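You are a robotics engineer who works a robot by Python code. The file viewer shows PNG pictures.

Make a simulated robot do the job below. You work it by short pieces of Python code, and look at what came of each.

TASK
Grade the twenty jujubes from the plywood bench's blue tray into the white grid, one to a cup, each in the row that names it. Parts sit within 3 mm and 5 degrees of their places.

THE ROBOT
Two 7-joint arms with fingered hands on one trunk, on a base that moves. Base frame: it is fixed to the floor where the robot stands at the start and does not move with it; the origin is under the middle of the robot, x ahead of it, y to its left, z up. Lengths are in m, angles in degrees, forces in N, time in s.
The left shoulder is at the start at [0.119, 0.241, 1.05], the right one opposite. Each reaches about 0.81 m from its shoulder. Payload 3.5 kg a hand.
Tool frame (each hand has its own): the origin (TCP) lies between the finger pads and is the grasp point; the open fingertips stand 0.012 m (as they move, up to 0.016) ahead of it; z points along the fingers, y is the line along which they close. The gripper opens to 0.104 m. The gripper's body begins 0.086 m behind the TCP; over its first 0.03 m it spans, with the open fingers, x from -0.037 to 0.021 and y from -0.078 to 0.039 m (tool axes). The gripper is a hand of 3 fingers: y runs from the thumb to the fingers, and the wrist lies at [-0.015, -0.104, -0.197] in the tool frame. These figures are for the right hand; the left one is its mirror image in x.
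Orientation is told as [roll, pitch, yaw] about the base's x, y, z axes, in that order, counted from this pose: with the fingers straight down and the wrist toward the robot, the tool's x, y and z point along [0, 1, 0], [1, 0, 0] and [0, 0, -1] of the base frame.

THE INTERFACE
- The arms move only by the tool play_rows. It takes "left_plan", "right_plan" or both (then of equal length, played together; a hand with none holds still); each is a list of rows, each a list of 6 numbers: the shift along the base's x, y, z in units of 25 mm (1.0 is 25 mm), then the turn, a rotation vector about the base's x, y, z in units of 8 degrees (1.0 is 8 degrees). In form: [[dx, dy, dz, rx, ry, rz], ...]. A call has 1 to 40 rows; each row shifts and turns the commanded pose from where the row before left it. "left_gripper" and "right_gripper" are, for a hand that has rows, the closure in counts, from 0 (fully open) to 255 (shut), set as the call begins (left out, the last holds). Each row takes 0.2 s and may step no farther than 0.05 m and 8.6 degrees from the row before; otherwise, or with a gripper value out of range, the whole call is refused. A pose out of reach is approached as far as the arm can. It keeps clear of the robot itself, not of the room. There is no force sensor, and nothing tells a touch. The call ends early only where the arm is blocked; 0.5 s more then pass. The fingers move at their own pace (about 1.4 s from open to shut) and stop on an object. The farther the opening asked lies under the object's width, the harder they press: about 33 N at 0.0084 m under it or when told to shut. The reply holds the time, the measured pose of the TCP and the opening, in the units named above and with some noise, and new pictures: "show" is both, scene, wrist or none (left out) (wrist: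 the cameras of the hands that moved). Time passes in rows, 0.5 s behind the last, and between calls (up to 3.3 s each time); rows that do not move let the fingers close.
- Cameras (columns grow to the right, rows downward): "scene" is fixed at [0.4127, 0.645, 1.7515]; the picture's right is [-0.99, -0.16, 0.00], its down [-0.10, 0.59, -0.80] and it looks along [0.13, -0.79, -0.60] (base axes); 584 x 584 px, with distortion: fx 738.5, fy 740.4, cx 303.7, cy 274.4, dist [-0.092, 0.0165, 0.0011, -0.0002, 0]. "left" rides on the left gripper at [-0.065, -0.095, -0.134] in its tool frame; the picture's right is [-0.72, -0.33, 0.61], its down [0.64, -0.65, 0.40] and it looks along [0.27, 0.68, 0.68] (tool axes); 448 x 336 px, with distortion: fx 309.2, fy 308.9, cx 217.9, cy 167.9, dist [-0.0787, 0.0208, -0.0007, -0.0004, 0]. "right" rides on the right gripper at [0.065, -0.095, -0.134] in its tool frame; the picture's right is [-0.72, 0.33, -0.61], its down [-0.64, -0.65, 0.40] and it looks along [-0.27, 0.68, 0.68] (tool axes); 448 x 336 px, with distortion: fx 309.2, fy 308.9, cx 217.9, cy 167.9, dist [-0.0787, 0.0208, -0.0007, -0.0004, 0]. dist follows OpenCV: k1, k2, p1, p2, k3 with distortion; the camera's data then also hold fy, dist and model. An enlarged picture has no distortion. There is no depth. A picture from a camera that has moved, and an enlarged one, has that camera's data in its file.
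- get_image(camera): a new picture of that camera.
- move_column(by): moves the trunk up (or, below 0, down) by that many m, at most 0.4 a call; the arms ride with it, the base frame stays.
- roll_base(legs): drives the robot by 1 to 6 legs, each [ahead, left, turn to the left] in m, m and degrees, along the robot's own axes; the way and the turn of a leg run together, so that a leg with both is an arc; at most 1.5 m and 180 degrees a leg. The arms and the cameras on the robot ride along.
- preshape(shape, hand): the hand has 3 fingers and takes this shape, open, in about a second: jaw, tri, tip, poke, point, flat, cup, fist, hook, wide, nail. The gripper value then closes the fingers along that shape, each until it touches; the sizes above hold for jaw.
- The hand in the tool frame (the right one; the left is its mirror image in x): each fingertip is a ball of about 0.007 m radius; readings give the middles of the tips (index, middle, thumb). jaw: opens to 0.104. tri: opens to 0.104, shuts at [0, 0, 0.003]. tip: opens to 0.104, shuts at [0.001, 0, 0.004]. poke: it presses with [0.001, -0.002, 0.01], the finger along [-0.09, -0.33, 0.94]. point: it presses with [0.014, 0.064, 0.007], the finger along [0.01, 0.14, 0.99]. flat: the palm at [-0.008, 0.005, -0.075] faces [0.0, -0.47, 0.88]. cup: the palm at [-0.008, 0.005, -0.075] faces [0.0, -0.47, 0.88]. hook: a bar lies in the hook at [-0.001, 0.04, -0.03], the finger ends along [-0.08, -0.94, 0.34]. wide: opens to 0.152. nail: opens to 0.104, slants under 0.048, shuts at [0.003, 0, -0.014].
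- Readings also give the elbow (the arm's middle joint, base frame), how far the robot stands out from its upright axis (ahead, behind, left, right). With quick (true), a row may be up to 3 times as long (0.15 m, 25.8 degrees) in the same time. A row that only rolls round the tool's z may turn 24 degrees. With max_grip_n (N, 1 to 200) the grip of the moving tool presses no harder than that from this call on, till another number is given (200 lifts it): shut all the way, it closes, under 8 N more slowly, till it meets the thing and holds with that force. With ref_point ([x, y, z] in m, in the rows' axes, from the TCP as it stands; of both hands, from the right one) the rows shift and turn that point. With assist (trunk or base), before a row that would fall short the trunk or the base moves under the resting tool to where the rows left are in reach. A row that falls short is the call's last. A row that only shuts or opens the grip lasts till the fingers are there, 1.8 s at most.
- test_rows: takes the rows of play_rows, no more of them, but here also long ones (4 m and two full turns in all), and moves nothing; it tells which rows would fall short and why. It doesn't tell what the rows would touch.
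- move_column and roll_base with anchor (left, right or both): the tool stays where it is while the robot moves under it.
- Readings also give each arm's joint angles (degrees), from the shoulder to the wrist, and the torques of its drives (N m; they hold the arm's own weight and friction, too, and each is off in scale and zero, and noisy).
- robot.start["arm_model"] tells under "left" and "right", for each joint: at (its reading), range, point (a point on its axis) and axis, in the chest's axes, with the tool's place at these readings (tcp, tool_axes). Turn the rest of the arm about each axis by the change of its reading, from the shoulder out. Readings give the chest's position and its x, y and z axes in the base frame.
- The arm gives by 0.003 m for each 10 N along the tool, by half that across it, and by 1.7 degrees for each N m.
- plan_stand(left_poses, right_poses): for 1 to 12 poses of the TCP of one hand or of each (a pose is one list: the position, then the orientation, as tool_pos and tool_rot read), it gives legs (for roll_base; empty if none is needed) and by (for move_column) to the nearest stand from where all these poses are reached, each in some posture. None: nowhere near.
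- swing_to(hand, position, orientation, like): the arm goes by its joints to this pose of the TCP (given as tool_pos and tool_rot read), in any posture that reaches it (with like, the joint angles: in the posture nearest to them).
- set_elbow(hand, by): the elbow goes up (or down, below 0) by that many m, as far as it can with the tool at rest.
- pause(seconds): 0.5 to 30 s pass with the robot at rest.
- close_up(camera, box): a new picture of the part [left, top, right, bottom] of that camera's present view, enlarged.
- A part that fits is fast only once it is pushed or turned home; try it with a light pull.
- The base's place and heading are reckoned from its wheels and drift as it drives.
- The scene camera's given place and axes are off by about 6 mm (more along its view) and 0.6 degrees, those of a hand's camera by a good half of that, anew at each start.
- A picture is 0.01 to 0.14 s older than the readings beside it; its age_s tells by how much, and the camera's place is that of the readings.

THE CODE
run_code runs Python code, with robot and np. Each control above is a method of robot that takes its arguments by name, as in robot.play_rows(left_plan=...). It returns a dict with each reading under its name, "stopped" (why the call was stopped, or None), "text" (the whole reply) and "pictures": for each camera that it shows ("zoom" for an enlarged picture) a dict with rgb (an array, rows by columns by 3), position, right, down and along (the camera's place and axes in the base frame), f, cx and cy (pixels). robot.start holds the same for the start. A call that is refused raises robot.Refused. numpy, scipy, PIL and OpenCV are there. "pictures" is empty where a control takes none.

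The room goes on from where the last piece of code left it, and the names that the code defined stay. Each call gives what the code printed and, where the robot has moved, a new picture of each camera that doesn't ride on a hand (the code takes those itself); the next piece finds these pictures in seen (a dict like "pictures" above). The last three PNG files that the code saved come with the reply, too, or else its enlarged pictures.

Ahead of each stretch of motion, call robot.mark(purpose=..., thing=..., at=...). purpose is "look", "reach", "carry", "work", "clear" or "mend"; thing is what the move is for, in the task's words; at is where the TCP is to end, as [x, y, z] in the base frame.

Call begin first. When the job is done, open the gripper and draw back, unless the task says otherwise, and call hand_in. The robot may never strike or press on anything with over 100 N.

Request:
begin()

```text
The code runs in /workdir/runs/start0.
time_s: 0.0
left_tool_pos: [0.5585, 0.0167, 1.1912]
left_tool_rot: [-0.1, 0.0, 0.0]
left_grip_width: 0.1035
left_shape: jaw
left_fingertips: [[-0.0055, 0.058, 0.0024], [0.0101, 0.0585, 0.0037], [-0.0008, -0.0582, 0.002]]
left_joint angles: [132.8, 1.6, -55.5, 65.0, 63.9, -115.2, 54.2]
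left_joint torques: [12.09, 1.14, 4.85, 0.51, -0.43, 0.21, 0.04]
left_elbow: [0.3831, 0.2223, 1.2005]
right_tool_pos: [0.4425, -0.3542, 1.1391]
right_tool_rot: [0.0, 0.0, 0.0]
right_grip_width: 0.1037
right_shape: jaw
right_fingertips: [[0.0053, 0.0583, 0.003], [-0.011, 0.059, 0.0038], [-0.0005, -0.0583, 0.002]]
right_joint angles: [126.0, 67.1, -49.7, 109.4, 91.8, -115.2, 40.2]
right_joint torques: [7.07, -3.38, 4.21, -1.44, -0.4, 0.61, 0.1]
right_elbow: [0.2453, -0.5104, 1.113]
trunk travel left (down, up): [-0.15, 0.604]
robot x, y, heading: [-0.0015, -0.0002, 0.1]
stands out: [0.635, 0.24, 0.306, 0.583]
chest position: [0.1001, 0.0003, 1.0563]
chest axes: [[0.9606, 0.0, -0.2779], [0.0, 1.0, 0.0], [0.2779, 0.0, 0.9606]]
at 0 s; pictures: scene
```

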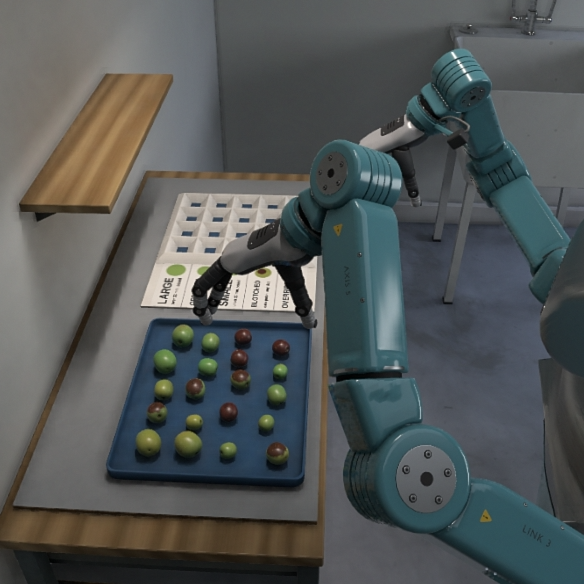

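```python
from PIL import Image
import cv2, json
print(robot.start.keys())
for k,v in robot.start.items():
    if k not in ('pictures','text'): print(k, v)
p=robot.start['pictures']['scene']
print({k:v for k,v in p.items() if k!='rgb'})
r=robot.close_up(camera='scene', box=[130,170,330,330])
print({k:v for k,v in r['pictures']['zoom'].items() if k!='rgb'}, r['pictures']['zoom']['rgb'].shape)
r=robot.close_up(camera='scene', box=[100,300,330,500])
```

```text
dict_keys(['stopped', 'text', 'time_s', 'left_tool_pos', 'left_tool_rot', 'left_grip_width', 'left_shape', 'left_fingertips', 'left_joint angles', 'left_joint torques', 'left_elbow', 'right_tool_pos', 'right_tool_rot', 'right_grip_width', 'right_shape', 'right_fingertips', 'right_joint angles', 'right_joint torques', 'right_elbow', 'trunk travel left (down, up)', 'robot x, y, heading', 'stands out', 'chest position', 'chest axes', 'pictures', 'arm_model'])
stopped None
time_s 0.0
left_tool_pos [0.5585, 0.0167, 1.1912]
left_tool_rot [-0.1, 0.0, 0.0]
left_grip_width 0.1035
left_shape jaw
left_fingertips [[-0.0055, 0.058, 0.0024], [0.0101, 0.0585, 0.0037], [-0.0008, -0.0582, 0.002]]
left_joint angles [132.8, 1.6, -55.5, 65.0, 63.9, -115.2, 54.2]
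left_joint torques [12.09, 1.14, 4.85, 0.51, -0.43, 0.21, 0.04]
left_elbow [0.3831, 0.2223, 1.2005]
right_tool_pos [0.4425, -0.3542, 1.1391]
right_tool_rot [0.0, 0.0, 0.0]
right_grip_width 0.1037
right_shape jaw
right_fingertips [[0.0053, 0.0583, 0.003], [-0.011, 0.059, 0.0038], [-0.0005, -0.0583, 0.002]]
right_joint angles [126.0, 67.1, -49.7, 109.4, 91.8, -115.2, 40.2]
right_joint torques [7.07, -3.38, 4.21, -1.44, -0.4, 0.61, 0.1]
right_elbow [0.2453, -0.5104, 1.113]
trunk travel left (down, up) [-0.15, 0.604]
robot x, y, heading [-0.0015, -0.0002, 0.1]
stands out [0.635, 0.24, 0.306, 0.583]
chest position [0.1001, 0.0003, 1.0563]
chest axes [[0.9606, 0.0, -0.2779], [0.0, 1.0, 0.0], [0.2779, 0.0, 0.9606]]
arm_model {'left': {'at': [132.76, 1.62, -55.49, 64.99, 63.95, -115.17, 54.24], 'range': [[-66.0, 170.0], [-23.0, 147.0], [-147.0, 147.0], [2.0, 144.0], [-164.0, 164.0], [-115.0, 115.0], [-172.0, 172.0]], 'point': [[0.02, 0.1735, 0.0], [0.02, 0.2405, 0.0], [0.0864, 0.2431, 0.0614], [0.2308, 0.2254, 0.2171], [0.2523, 0.1707, 0.2899], [0.248, 0.0316, 0.4183], [0.292, 0.0317, 0.3854]], 'axis': [[0.0, -1.0, 0.0], [-0.679, 0.0, 0.7342], [-0.7339, -0.0283, -0.6787], [0.5712, -0.5663, -0.5941], [0.0228, 0.7345, -0.6782], [-0.4862, -0.5846, -0.6495], [-0.8003, -0.0004, 0.5996]], 'slides': [False, False, False, False, False, False, False], 'tcp': [0.4032, 0.0166, 0.258], 'tool_axes': [[-0.0005, 1.0, 0.0001], [0.9605, 0.0004, 0.2783], [0.2783, 0.0002, -0.9605]]}, 'right': {'at': [125.97, 67.14, -49.71, 109.38, 91.76, -115.17, 40.23], 'range': [[-66.0, 170.0], [-23.0, 147.0], [-147.0, 147.0], [2.0, 144.0], [-164.0, 164.0], [-115.0, 115.0], [-172.0, 172.0]], 'point': [[0.02, -0.1735, 0.0], [0.02, -0.2405, 0.0], [0.0485, -0.3239, 0.0206], [0.1203, -0.5099, 0.0957], [0.1372, -0.4799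, 0.1828], [0.1512, -0.3691, 0.3356], [0.1952, -0.3691, 0.3026]], 'axis': [[0.0, -1.0, 0.0], [0.5873, 0.0, -0.8094], [0.3145, -0.9214, 0.2282], [-0.9302, -0.2513, 0.2674], [0.074, 0.5853, 0.8074], [0.3878, -0.7628, 0.5174], [0.8001, -0.0002, -0.5999]], 'slides': [False, False, False, False, False, False, False], 'tcp': [0.3064, -0.3541, 0.1752], 'tool_axes': [[-0.0004, 1.0, -0.0008], [0.9606, 0.0006, 0.2779], [0.2779, -0.0007, -0.9606]]}}
{'position': array([0.4127, 0.645 , 1.7515]), 'right': array([-0.9867, -0.1623,  0.    ]), 'down': array([-0.0976,  0.5936, -0.7989]), 'along': array([ 0.1296, -0.7883, -0.6015]), 'f': 738.5, 'cx': 303.7, 'cy': 274.4, 'fy': 740.4, 'dist': array([-0.092 ,  0.0165,  0.0011, -0.0002,  0.    ]), 'model': 'radial', 'age_s': 0.129}
{'position': array([0.4127, 0.645 , 1.7515]), 'right': array([-0.9867, -0.1623,  0.    ]), 'down': array([-0.0976,  0.5936, -0.7989]), 'along': array([ 0.1296, -0.7883, -0.6015]), 'f': 2142.3, 'cx': 507.5, 'cy': 363.3, 'age_s': 0.129} (584, 584, 3)
at 0 s; pictures: 002_zoom.png, 003_zoom.png
```

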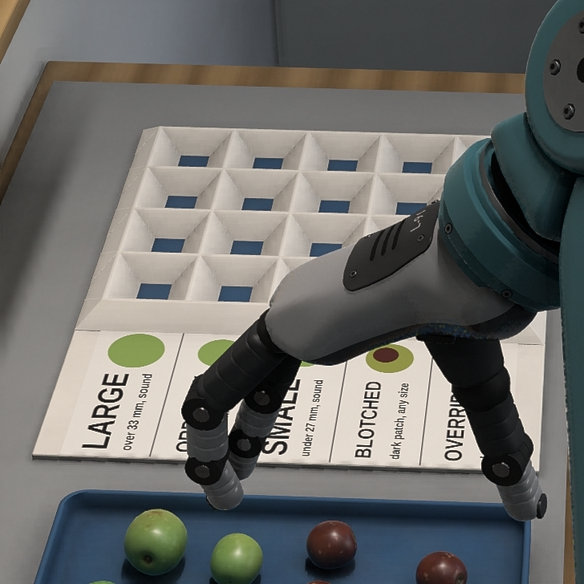

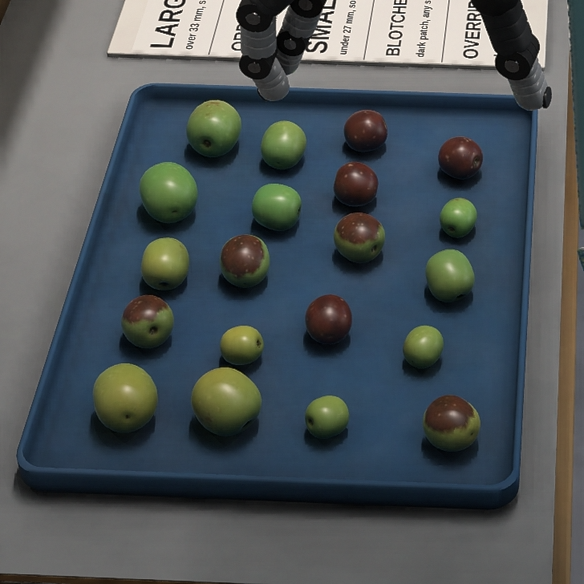

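```python
L0=robot.get_image(camera='left')['pictures']['left']
R0=robot.get_image(camera='right')['pictures']['right']
S0=robot.get_image(camera='scene')['pictures']['scene']
for p in (L0,R0): print({k:v for k,v in p.items() if k!='rgb'})
def save(p,name,s=2):
    a=p['rgb'] if isinstance(p,dict) else p
    Image.fromarray(cv2.resize(np.asarray(a,dtype=np.uint8),None,fx=s,fy=s,interpolation=cv2.INTER_CUBIC)).save(name)
save(L0,'L0.png');save(R0,'R0.png')
```

```text
{'position': array([ 0.4631, -0.0494,  1.3248]), 'right': array([-0.3248, -0.7203, -0.6129]), 'down': array([-0.652 ,  0.64  , -0.4065]), 'along': array([ 0.6851,  0.2677, -0.6775]), 'f': 309.2, 'cx': 217.9, 'cy': 167.9, 'fy': 308.9, 'dist': array([-0.0787,  0.0208, -0.0007, -0.0004,  0.    ]), 'model': 'radial', 'age_s': 0.133}
{'position': array([ 0.3463, -0.2889,  1.2732]), 'right': array([ 0.3253, -0.7198,  0.6132]), 'down': array([-0.653 , -0.64  , -0.4049]), 'along': array([ 0.684 , -0.2688, -0.6782]), 'f': 309.2, 'cx': 217.9, 'cy': 167.9, 'fy': 308.9, 'dist': array([-0.0787,  0.0208, -0.0007, -0.0004,  0.    ]), 'model': 'radial', 'age_s': 0.13}
at 0 s; pictures: L0.png, R0.png
```

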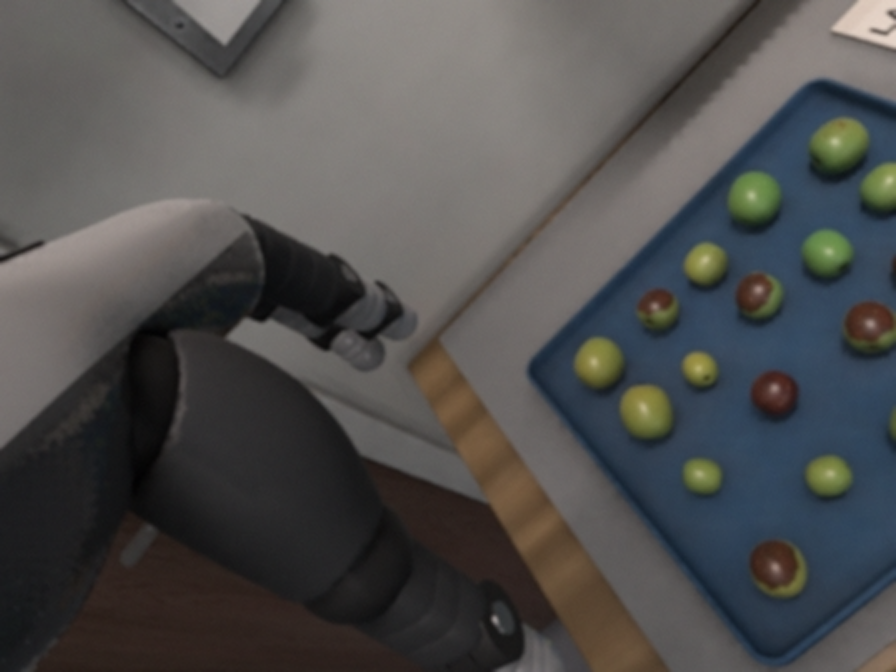

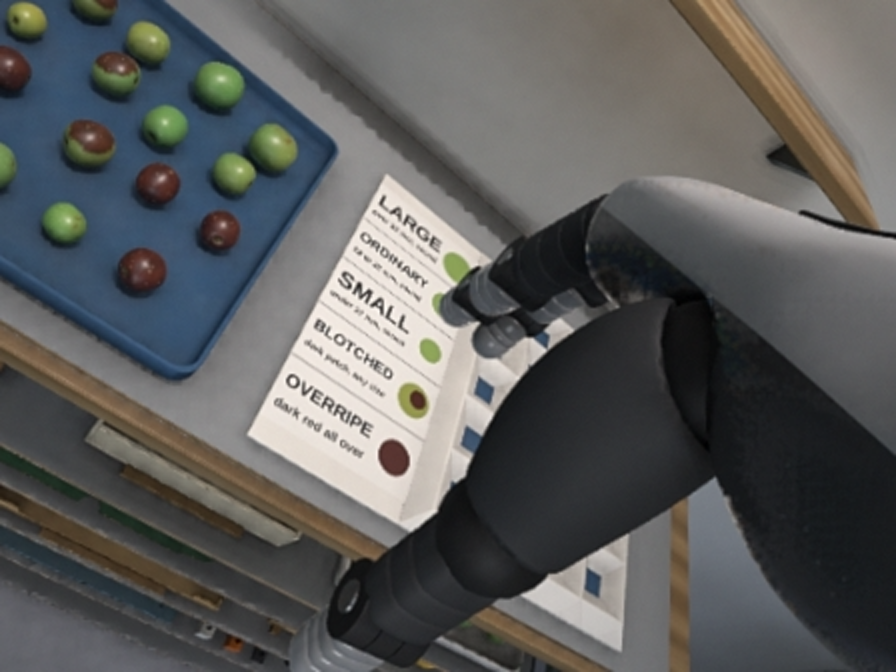

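```python
zR_lab=robot.close_up(camera='right', box=[115,80,255,260])['pictures']['zoom']
zR_fr=robot.close_up(camera='right', box=[0,0,190,190])['pictures']['zoom']
zL_fr=robot.close_up(camera='left', box=[248,30,448,336])['pictures']['zoom']
for p in (zR_lab,zR_fr,zL_fr): print({k:v for k,v in p.items() if k!='rgb'}, p['rgb'].shape)
```

```text
{'position': array([ 0.3463, -0.2889,  1.2732]), 'right': array([ 0.3253, -0.7198,  0.6132]), 'down': array([-0.653 , -0.64  , -0.4049]), 'along': array([ 0.684 , -0.2688, -0.6782]), 'f': 562.7, 'cx': 284.9, 'cy': 162.2, 'age_s': 0.13} (333, 448, 3)
{'position': array([ 0.3463, -0.2889,  1.2732]), 'right': array([ 0.3253, -0.7198,  0.6132]), 'down': array([-0.653 , -0.64  , -0.4049]), 'along': array([ 0.684 , -0.2688, -0.6782]), 'f': 514.2, 'cx': 407.9, 'cy': 294.4, 'age_s': 0.13} (333, 448, 3)
{'position': array([ 0.4631, -0.0494,  1.3248]), 'right': array([-0.3248, -0.7203, -0.6129]), 'down': array([-0.652 ,  0.64  , -0.4065]), 'along': array([ 0.6851,  0.2677, -0.6775]), 'f': 317.5, 'cx': 196.0, 'cy': 149.1, 'age_s': 0.133} (333, 448, 3)
at 0 s; pictures: 007_zoom.png, 008_zoom.png, 009_zoom.png
```

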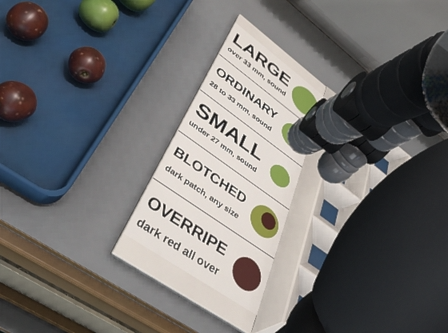

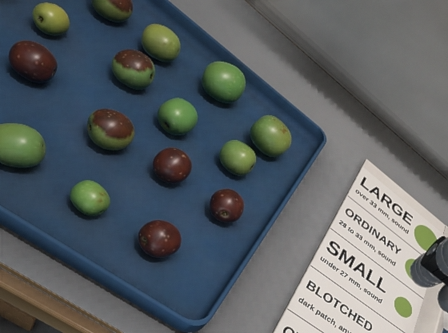

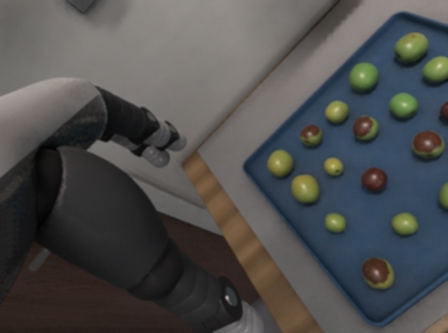

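```python
from scipy.spatial.transform import Rotation as Rot
from scipy.optimize import least_squares
from scipy import ndimage as ndi
def camR(p): return np.array([p['right'],p['down'],p['along']],float)
def K(p): return np.array([[p['f'],0,p['cx']],[0,p.get('fy',p['f']),p['cy']],[0,0,1.]])
def D(p): return np.array(p.get('dist',np.zeros(5)),float)
def ray(p,uv):
    uv=np.asarray(uv,float).reshape(-1,1,2)
    n=cv2.undistortPoints(uv,K(p),D(p)).reshape(-1,2)
    d=np.c_[n,np.ones(len(n))]@camR(p)
    return d/np.linalg.norm(d,axis=1,keepdims=True)
def proj(p,X):
    X=np.asarray(X,float).reshape(-1,3)
    c=(X-p['position'])@camR(p).T
    uv,_=cv2.projectPoints(c,np.zeros(3),np.zeros(3),K(p),D(p))
    return uv.reshape(-1,2)
def onz(p,uv,z):
    d=ray(p,uv); t=(z-p['position'][2])/d[:,2]
    return p['position']+d*t[:,None]
def tri(obs):
    A=np.zeros((3,3));b=np.zeros(3)
    for p,uv in obs:
        d=ray(p,uv)[0];M=np.eye(3)-np.outer(d,d);A+=M;b+=M@p['position']
    X=np.linalg.solve(A,b)
    return X,[float(np.linalg.norm(np.cross(ray(p,uv)[0],X-p['position']))) for p,uv in obs]
def zoom(cam,box): return robot.close_up(camera=cam,box=[int(b) for b in box])['pictures']['zoom']
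Zs=[zoom('scene',b) for b in ([125,315,225,415],[205,315,305,415],[115,385,215,485],[200,385,300,485])]
save(np.vstack([np.hstack([Zs[0]['rgb'],Zs[1]['rgb']]),np.hstack([Zs[2]['rgb'],Zs[3]['rgb']])]),'m.png',1)
```

```text
at 0 s; pictures: m.png
```

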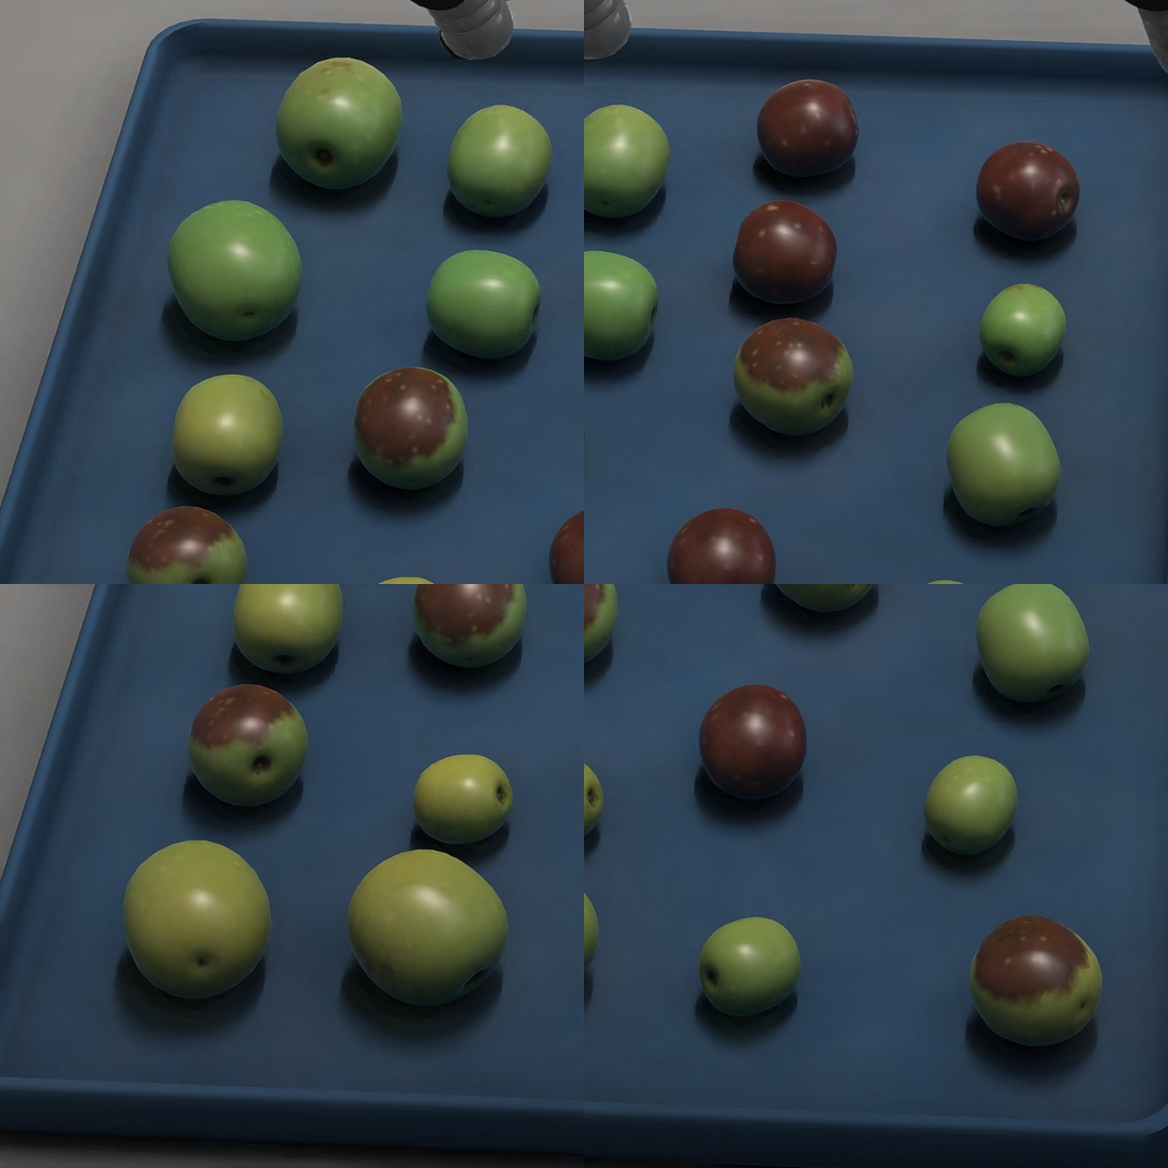

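```python
def fruitmask(rgb):
    a=cv2.GaussianBlur(rgb.astype(np.float32),(0,0),1.0)
    R,G,B=a[...,0],a[...,1],a[...,2]
    s=np.maximum(R+3,G-2)/(B+1e-3)
    sat=(a.max(2)-a.min(2))/(a.max(2)+1)
    m=(s>1.0)
    return m,sat
def blobs(p,amin=200,amax=40000):
    m,sat=fruitmask(p['rgb'])
    m=ndi.binary_fill_holes(ndi.binary_opening(m,iterations=2))
    lab,n=ndi.label(m); out=[]
    H,W=m.shape
    for i in range(1,n+1):
        mm=lab==i; A=mm.sum()
        if A<amin or A>amax: continue
        ys,xs=np.nonzero(mm)
        if xs.min()<3 or ys.min()<3 or xs.max()>W-4 or ys.max()>H-4: continue
        c,_=cv2.findContours(mm.astype(np.uint8),cv2.RETR_EXTERNAL,cv2.CHAIN_APPROX_NONE)
        c=max(c,key=len)
        e=cv2.fitEllipse(c)
        if abs(np.pi/4*e[1][0]*e[1][1]/A-1)>0.15: continue
        out.append(dict(c=np.array(e[0]),e=e,cont=c[:,0,:].astype(float),A=A))
    return out
def draw(p,bl):
    a=p['rgb'].copy()
    for b in bl: cv2.polylines(a,[b['cont'].astype(np.int32)],True,(255,255,0),1)
    return a
Bs=[blobs(z) for z in Zs]
save(np.vstack([np.hstack([draw(Zs[0],Bs[0]),draw(Zs[1],Bs[1])]),np.hstack([draw(Zs[2],Bs[2]),draw(Zs[3],Bs[3])])]),'m.png',1)
Zl=[zoom('left',b) for b in ([330,45,448,135],[280,110,400,200],[350,115,448,215],[280,170,400,260],[330,215,448,305])]
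Zr=[zoom('right',b) for b in ([0,0,120,90],[50,25,170,115],[0,60,130,157])]
Bl=[blobs(z) for z in Zl];Br=[blobs(z) for z in Zr]
ims=[draw(z,b) for z,b in zip(Zl+Zr,Bl+Br)]
print([i.shape for i in ims])
ims.append(ims[0]*0)
save(np.vstack([np.hstack(ims[i:i+3]) for i in (0,3,6)]),'m2.png',1)
```

```text
[(333, 448, 3), (333, 448, 3), (333, 448, 3), (333, 448, 3), (333, 448, 3), (333, 448, 3), (333, 448, 3), (333, 448, 3)]
at 0 s; pictures: m.png, m2.png
```

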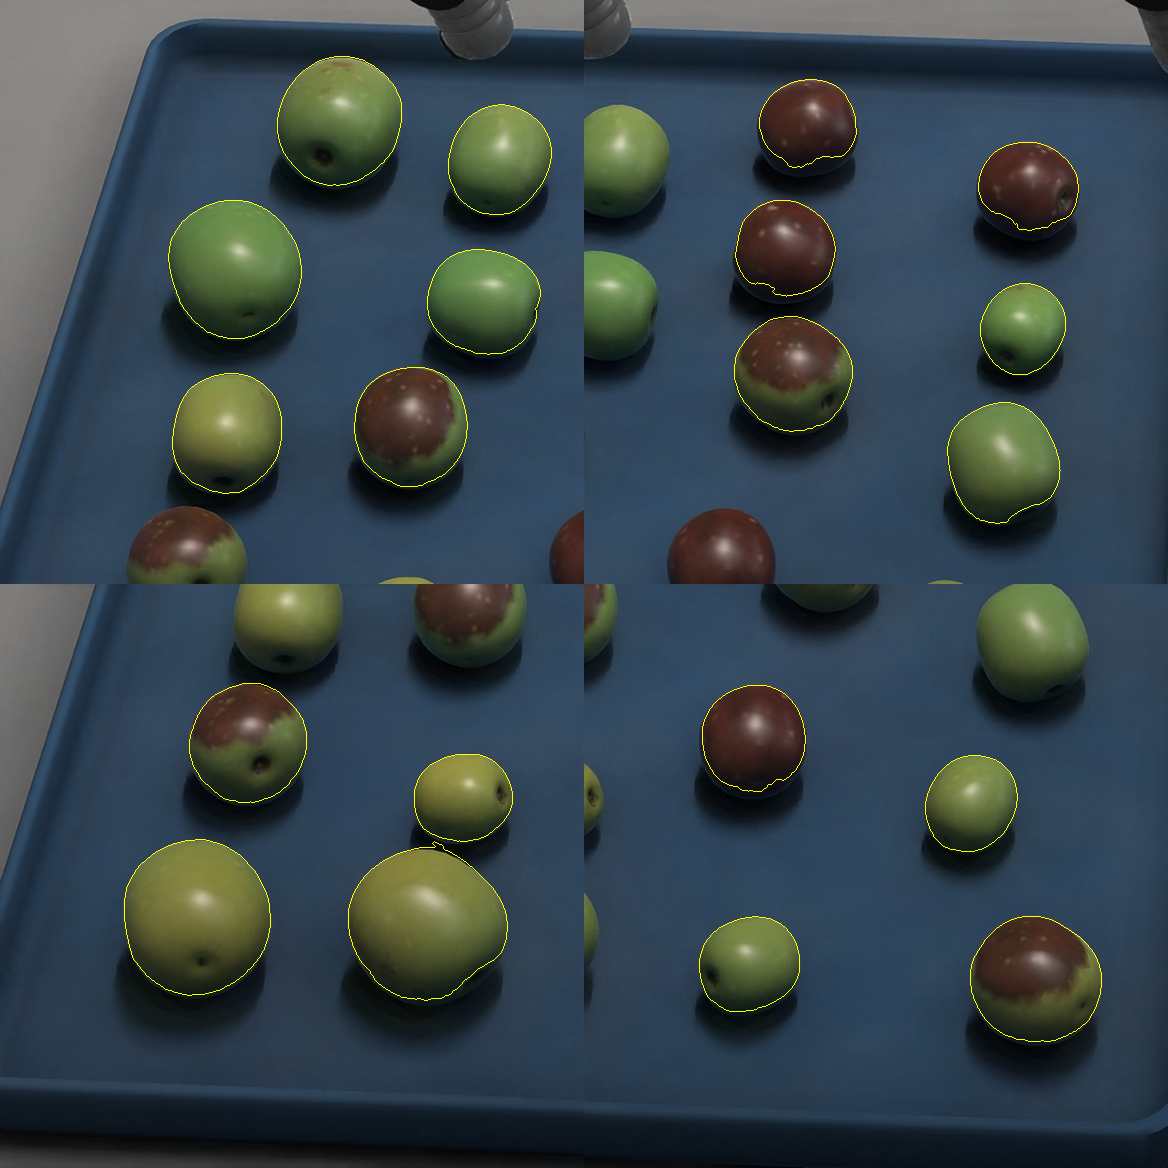

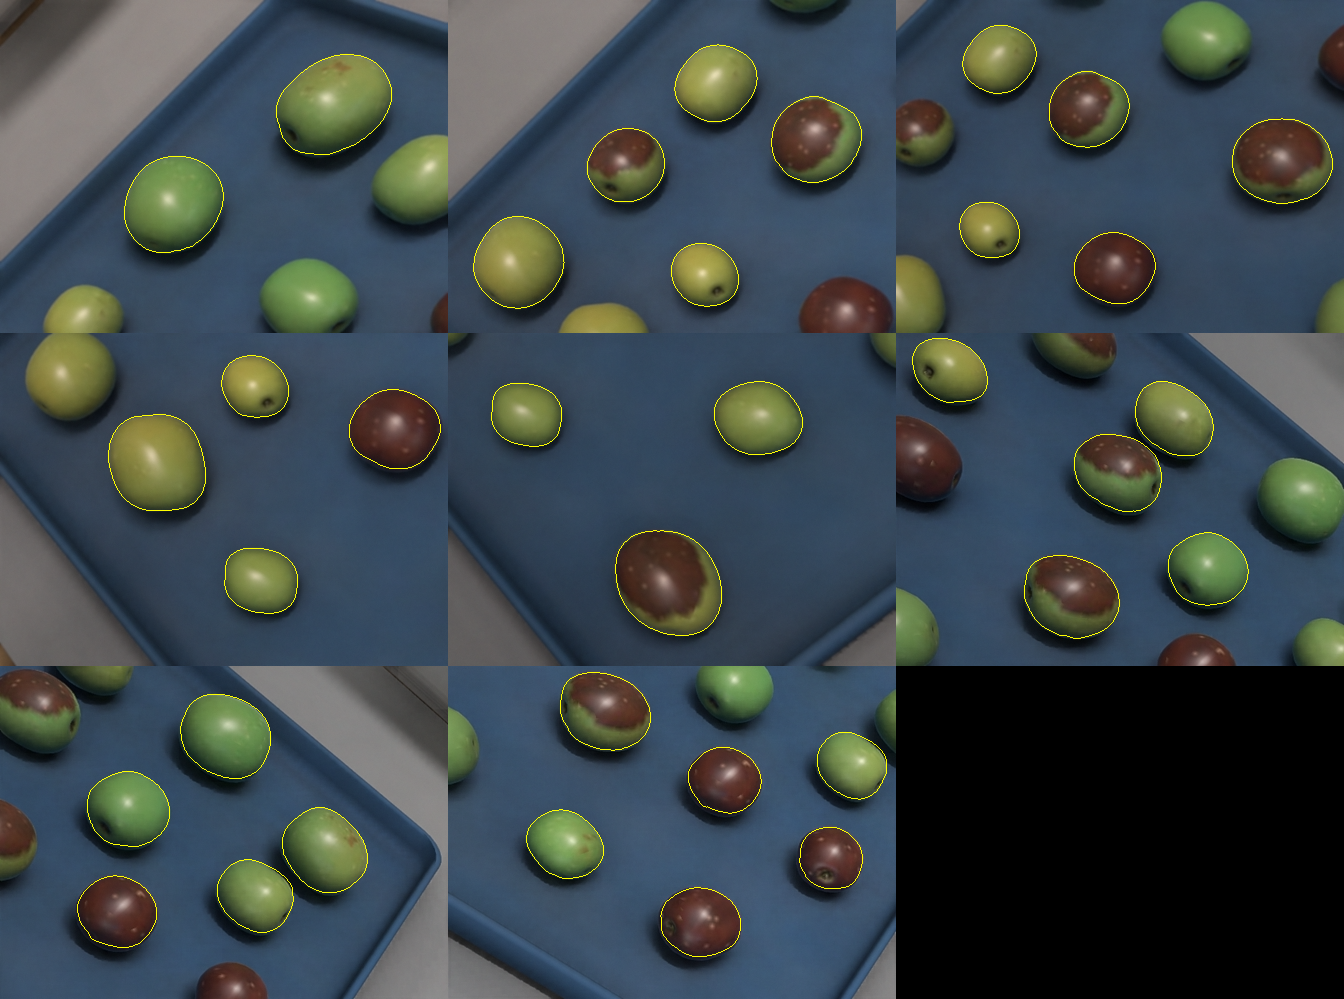

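```python
X,e=tri([(S0,[182,336]),(L0,[419.5,73.5]),(R0,[136.5,74.5])]);print(X,e)
X,e=tri([(S0,[277,454]),(L0,[389,284])]);print(X,e)
X,e=tri([(S0,[148,442]),(L0,[299.5,181.5])]);print(X,e)
X,e=tri([(S0,[281,348]),(R0,[71,135.5])]);print(X,e)
X,e=tri([(L0,[419.5,73.5]),(R0,[136.5,74.5])]);print(X,e)
```

```text
[ 0.75535472 -0.23213321  0.91515187] [0.01396009102090031, 0.0057192200519318205, 0.008320402002073807]
[ 0.55244077 -0.01453413  0.92641916] [0.006946035615224746, 0.006946035615224693]
[ 0.73854157 -0.00195792  0.92472395] [0.008358587155971776, 0.008358587155971865]
[ 0.58693664 -0.23465611  0.91636705] [0.010724621176817805, 0.01072462117681772]
[ 0.74916052 -0.22967626  0.91214993] [0.001387429642762339, 0.0013874296427624352]
at 0 s; pictures: none, as the robot has not moved
```

```python
R_home=np.array([[0,1,0],[1,0,0],[0,0,-1.]]).T
def toolR(rpy): return Rot.from_euler('xyz',rpy,degrees=True).as_matrix()@R_home
def tips(r,h): return np.array(r[h+'_tool_pos'])+np.array(r[h+'_fingertips'])@toolR(r[h+'_tool_rot']).T
st=robot.start
def mark_pts(p,X,rad=0.007,s=1):
    a=cv2.resize(p['rgb'],None,fx=s,fy=s,interpolation=cv2.INTER_CUBIC)
    for x in np.asarray(X).reshape(-1,3):
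        uv=(proj(p,x)[0]+0.5)*s-0.5; d=(x-p['position'])@p['along']
        if d<=0 or abs(uv).max()>5000: continue
        cv2.circle(a,(int(round(uv[0]*16)),int(round(uv[1]*16))),int(p['f']*rad/d*s*16),(255,0,0),1,cv2.LINE_AA,4)
    return a
T=np.vstack([tips(st,'left'),tips(st,'right')]);print(T, proj(S0,T))
Zt=[zoom('scene',b) for b in ([160,265,260,365],[255,265,355,365],[350,130,450,230])]
save(np.hstack([mark_pts(z,T) for z in Zt]),'m.png',1)
Zh=[zoom('left',[140,120,240,195]),zoom('left',[210,261,310,336]),zoom('right',[200,120,300,195]),zoom('right',[120,261,220,336])]
save(np.vstack([np.hstack([mark_pts(z,T) for z in Zh[:2]]),np.hstack([mark_pts(z,T) for z in Zh[2:]])]),'m2.png',1.5)
```

```text
[[ 0.6165      0.01119582  1.1888096 ]
 [ 0.617       0.02679353  1.18748238]
 [ 0.5003      0.01589651  1.1892014 ]
 [ 0.5008     -0.3489      1.1361    ]
 [ 0.5015     -0.3652      1.1353    ]
 [ 0.3842     -0.3547      1.1371    ]] [[219.90377687 320.1001465 ]
 [216.18612349 329.6035105 ]
 [317.37864002 333.25650761]
 [350.78138144 206.54702608]
 [351.46144486 201.61903243]
 [425.11274113 210.61533077]]
at 0 s; pictures: m.png, m2.png
```

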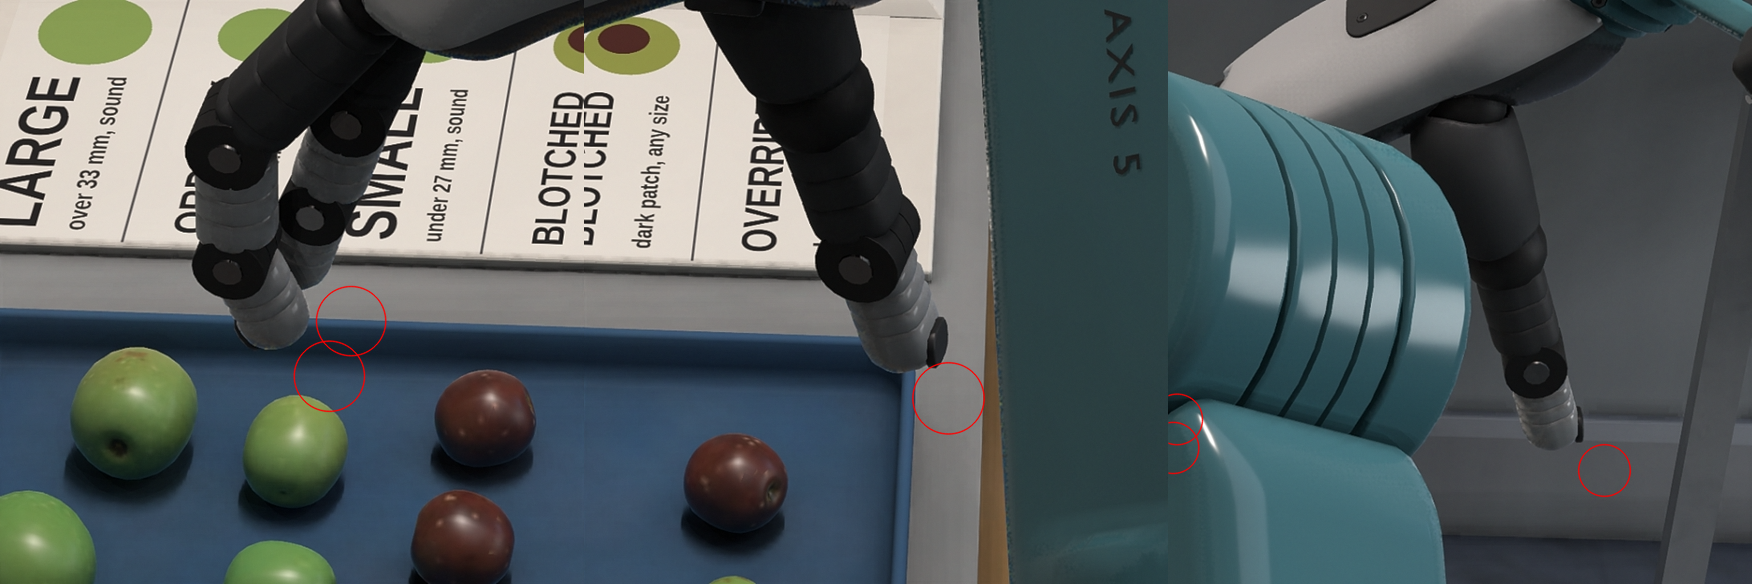

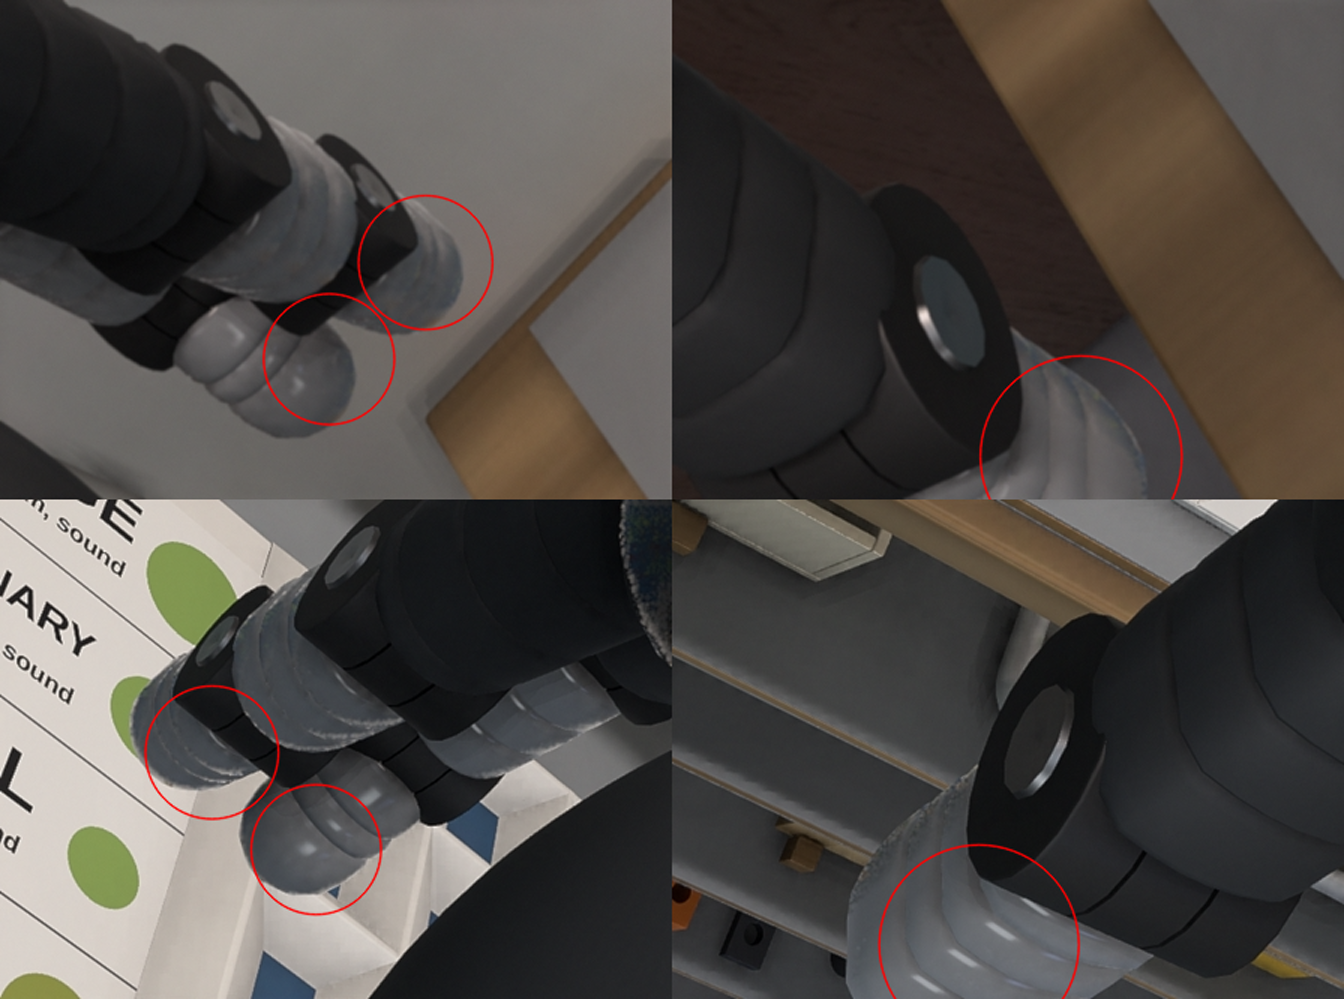

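```python
def corr(p,d):
    q=dict(p); Rm=camR(p)
    q['position']=np.asarray(p['position'])+Rm.T@d[:3]
    Rn=Rot.from_rotvec(d[3:]).as_matrix()@Rm
    q['right'],q['down'],q['along']=Rn
    return q
tipobs=[('scene',Zt[0],(274,315),T[1],4),('scene',Zt[0],(296,258),T[0],5),('scene',Zt[1],(313,337),T[2],4),('scene',Zt[2],(382,423),T[5],4),
 ('left',Zh[0],(396/1.5,268/1.5),T[0],7),('left',Zh[0],(291/1.5,373/1.5),T[1],7),('left',Zh[1],(375/1.5,485/1.5),T[2],16),
 ('right',Zh[2],(196/1.5,224/1.5),T[3],7),('right',Zh[2],(306/1.5,329/1.5),T[4],7),('right',Zh[3],(274/1.5,420/1.5),T[5],16)]
# fruit list from scene picture
fr=[('L1',182,336),('O1',210,343),('V1',243,337),('V2',281,348),('L2',164,362),('O2',208,367),('V3',239,359),('S1',280,372),
('B1',240,379),('O3',163,389),('B2',195,388),('O4',277,394),('B3',157,412),('S2',194,423),('V4',229,411),('S3',266,423),
('L3',148,442),('L4',188,444),('S4',228,451),('B4',277,454)]
names=[f[0] for f in fr]
uvs=np.array([f[1:] for f in fr],float)
C={'scene':np.zeros(6),'left':np.zeros(6),'right':np.zeros(6)}
P0=onz(S0,uvs,0.92)
obs=[]
def addobs(cam,zs,bs,P,Cc,tol=0.02):
    out=[]
    for z,bl in zip(zs,bs):
        q=corr(z,Cc)
        for b in bl:
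            d=ray(q,b['c'])[0]
            e=np.linalg.norm(np.cross(P-q['position'],d),axis=1)
            i=int(e.argmin())
            if e[i]<tol: out.append((cam,z,b,i))
            else: print('unmatched',cam,b['c'],e[i])
    return out
obs=addobs('scene',Zs,Bs,P0,C['scene'])
C['scene']=np.array([0,0,0,0.012,-0.012,0])
print(proj(corr(S0,C['scene']),T))
P0=onz(corr(S0,C['scene']),uvs,0.915)
obs+=addobs('left',Zl,Bl,P0,C['left'],0.025)+addobs('right',Zr,Br,P0,C['right'],0.025)
print([(o[0][0],names[o[3]]) for o in obs])
```

```text
[[211.00093    311.25399061]
 [207.29012981 320.76107783]
 [308.51194913 324.32606337]
 [341.94742583 197.64885874]
 [342.63146932 192.7161551 ]
 [416.20238108 201.80447852]]
[('s', 'L1'), ('s', 'O1'), ('s', 'L2'), ('s', 'O2'), ('s', 'B2'), ('s', 'O3'), ('s', 'V1'), ('s', 'V2'), ('s', 'V3'), ('s', 'S1'), ('s', 'B1'), ('s', 'O4'), ('s', 'B3'), ('s', 'S2'), ('s', 'L3'), ('s', 'L4'), ('s', 'V4'), ('s', 'S3'), ('s', 'S4'), ('s', 'B4'), ('l', 'L1'), ('l', 'L2'), ('l', 'O3'), ('l', 'B2'), ('l', 'B3'), ('l', 'L3'), ('l', 'S2'), ('l', 'O3'), ('l', 'B2'), ('l', 'B1'), ('l', 'S2'), ('l', 'V4'), ('l', 'S2'), ('l', 'V4'), ('l', 'L4'), ('l', 'S4'), ('l', 'S3'), ('l', 'S4'), ('l', 'B4'), ('r', 'S2'), ('r', 'O3'), ('r', 'B2'), ('r', 'O2'), ('r', 'B1'), ('r', 'L2'), ('r', 'O2'), ('r', 'L1'), ('r', 'O1'), ('r', 'V3'), ('r', 'B1'), ('r', 'O1'), ('r', 'V3'), ('r', 'S1'), ('r', 'V1'), ('r', 'V2')]
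at 0 s; pictures: none, as the robot has not moved
```

```python
def prep(o):
    cam,z,b,i=o
    c=b['cont']
    if cam=='scene' and names[i][0]=='V':
        c=c[c[:,1]<b['c'][1]+0.25*b['e'][1][0]]
    c=c[np.linspace(0,len(c)-1,24).astype(int)]
    n=cv2.undistortPoints(c.reshape(-1,1,2),K(z),D(z)).reshape(-1,2)
    n=np.c_[n,np.ones(len(n))]; n/=np.linalg.norm(n,axis=1,keepdims=True)
    return cam,np.asarray(z['position']),camR(z),n,i
cams=['scene','left','right']
def sph_res(f,o,d):
    c,s=np.cos(f[3]),np.sin(f[3])
    M=np.array([[c,s,0],[-s,c,0],[0,0,1]])/np.array([f[4],f[5],f[5]])[:,None]
    oo=M@(o-f[:3]); dd=d@M.T
    return (np.linalg.norm(np.cross(oo,dd),axis=1)/np.linalg.norm(dd,axis=1)-1)*f[5]
def solve(obs,tipobs,F0,C0,zt0,ptobs=[],Q0=np.zeros((0,3))):
    po=[prep(o) for o in obs]
    nq=len(Q0)
    def res(x):
        Cc={c:x[6*k:6*k+6] for k,c in enumerate(cams)}
        Rc={c:Rot.from_rotvec(Cc[c][3:]).as_matrix() for c in cams}
        zt=x[18]; F=x[19:139].reshape(20,6); Q=x[139:].reshape(-1,3)
        r=[]
        for cam,pos,Rm,n,i in po:
            r.append(sph_res(F[i],pos+Rm.T@Cc[cam][:3],n@(Rc[cam]@Rm))/0.0015)
        for cam,z,uv,X,sg in tipobs:
            r.append((proj(corr(z,Cc[cam]),X)[0]-uv)/sg)
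        for cam,z,uv,j,sg in ptobs:
            r.append((proj(corr(z,Cc[cam]),Q[j])[0]-uv)/sg)
        r.append(Cc['scene']/np.array([.006,.006,.012,.0105,.0105,.0105]))
        for c in cams[1:]: r.append(Cc[c]/np.array([.0035,.0035,.006,.006,.006,.006]))
        r.append((F[:,2]-F[:,5]-zt)/0.0007)
        r.append((F[:,4]/F[:,5]-1.12)/0.1)
        return np.concatenate(r)
    x0=np.r_[np.concatenate([C0[c] for c in cams]),zt0,F0.ravel(),Q0.ravel()]
    s=least_squares(res,x0,loss='soft_l1',x_scale=np.r_[[.01]*19,np.tile([.01,.01,.01,1,.01,.01],20),[.01]*(3*nq)],max_nfev=30)
    x=s.x
    cov=np.linalg.pinv(s.jac.T@s.jac)
    return {c:x[6*k:6*k+6] for k,c in enumerate(cams)},x[18],x[19:139].reshape(20,6),x[139:].reshape(-1,3),s,np.sqrt(np.diag(cov))
th0=np.radians([70,70,0,20,110,10,160,70,130,85,80,110,110,10,80,60,90,130,20,150])
F0=np.c_[P0,th0,np.full(20,.017),np.full(20,.015)]
C,zt,F,Q,s,sd=solve(obs,tipobs,F0,C,0.90)
np.set_printoptions(precision=4,suppress=True,linewidth=160)
print(C,zt,sd[18:25],s.cost)
def showF():
    for n,f in zip(names,F): print(n,f[:3],round(np.degrees(f[3])%180),'len %.1f dia %.1f'%(f[4]*2000,f[5]*2000))
showF()
for cam,z,uv,X,sg in tipobs: print(cam,proj(corr(z,C[cam]),X)[0]-uv)
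```

```text
{'scene': array([ 0.0005,  0.0083,  0.0007,  0.0045, -0.0117, -0.0007]), 'left': array([ 0.0025, -0.0018,  0.0006,  0.0043, -0.0042, -0.0018]), 'right': array([ 0.0012,  0.0019,  0.0006,  0.0015, -0.0023, -0.0014])} 0.8962080894132315 [0.0019 0.0019 0.0014 0.0019 0.1765 0.0005 0.0003] 38.992109442454854
L1 [ 0.7475 -0.2322  0.9137] 90 len 39.2 dia 35.2
O1 [ 0.6987 -0.2268  0.9106] 92 len 32.1 dia 29.0
V1 [ 0.648  -0.2503  0.9097] 29 len 28.0 dia 26.5
V2 [ 0.5804 -0.2342  0.9097] 151 len 28.9 dia 26.7
L2 [ 0.759  -0.1678  0.9141] 132 len 40.2 dia 35.7
O2 [ 0.6881 -0.1695  0.9105] 169 len 32.7 dia 28.8
V3 [ 0.6429 -0.1983  0.9101] 156 len 28.5 dia 27.0
S1 [ 0.5724 -0.1816  0.9073] 76 len 26.0 dia 23.0
B1 [ 0.6298 -0.1508  0.9109] 148 len 32.2 dia 29.9
O3 [ 0.7433 -0.1101  0.9108] 105 len 32.1 dia 29.4
B2 [ 0.695  -0.1193  0.9116] 41 len 30.0 dia 31.6
O4 [ 0.5683 -0.1282  0.9108] 108 len 32.6 dia 29.2
B3 [ 0.7391 -0.0622  0.9112] 110 len 31.6 dia 29.7
S2 [ 0.6798 -0.0561  0.9077] 1 len 25.7 dia 22.8
V4 [ 0.6334 -0.0819  0.9102] 96 len 28.4 dia 27.1
S3 [ 0.5738 -0.0719  0.9077] 77 len 25.5 dia 22.9
L3 [ 0.7328 -0.0024  0.9141] 124 len 39.9 dia 35.9
L4 [ 0.6755 -0.0092  0.9146] 166 len 39.5 dia 36.4
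S4 [ 0.6178 -0.0124  0.9076] 38 len 25.4 dia 23.0
B4 [ 0.5465 -0.0159  0.9112] 159 len 32.6 dia 29.9
scene [1.161  0.7297]
scene [0.9147 3.0425]
scene [-1.9094 -0.6868]
scene [ 1.2213 -2.9873]
left [-2.9287  1.4731]
left [ 3.0952 -4.0671]
left [-5.6265 -6.9716]
right [-0.501   4.6224]
right [-3.9515 -0.2585]
right [ 7.1248 -0.3407]
at 0 s; pictures: none, as the robot has not moved
```

```python
Zg=[zoom('scene',b) for b in ([150,180,250,280],[220,170,320,270])]
save(np.hstack([z['rgb'] for z in Zg]),'m.png',1.5)
Zg2=[zoom('right',b) for b in ([185,130,305,220],[185,190,305,280],[235,246,355,336])]
save(np.vstack([np.hstack([Zg2[0]['rgb'],Zg2[1]['rgb']]),np.hstack([Zg2[2]['rgb'],Zg2[2]['rgb']*0])]),'m2.png',1.5)
```

```text
at 0 s; pictures: m.png, m2.png
```

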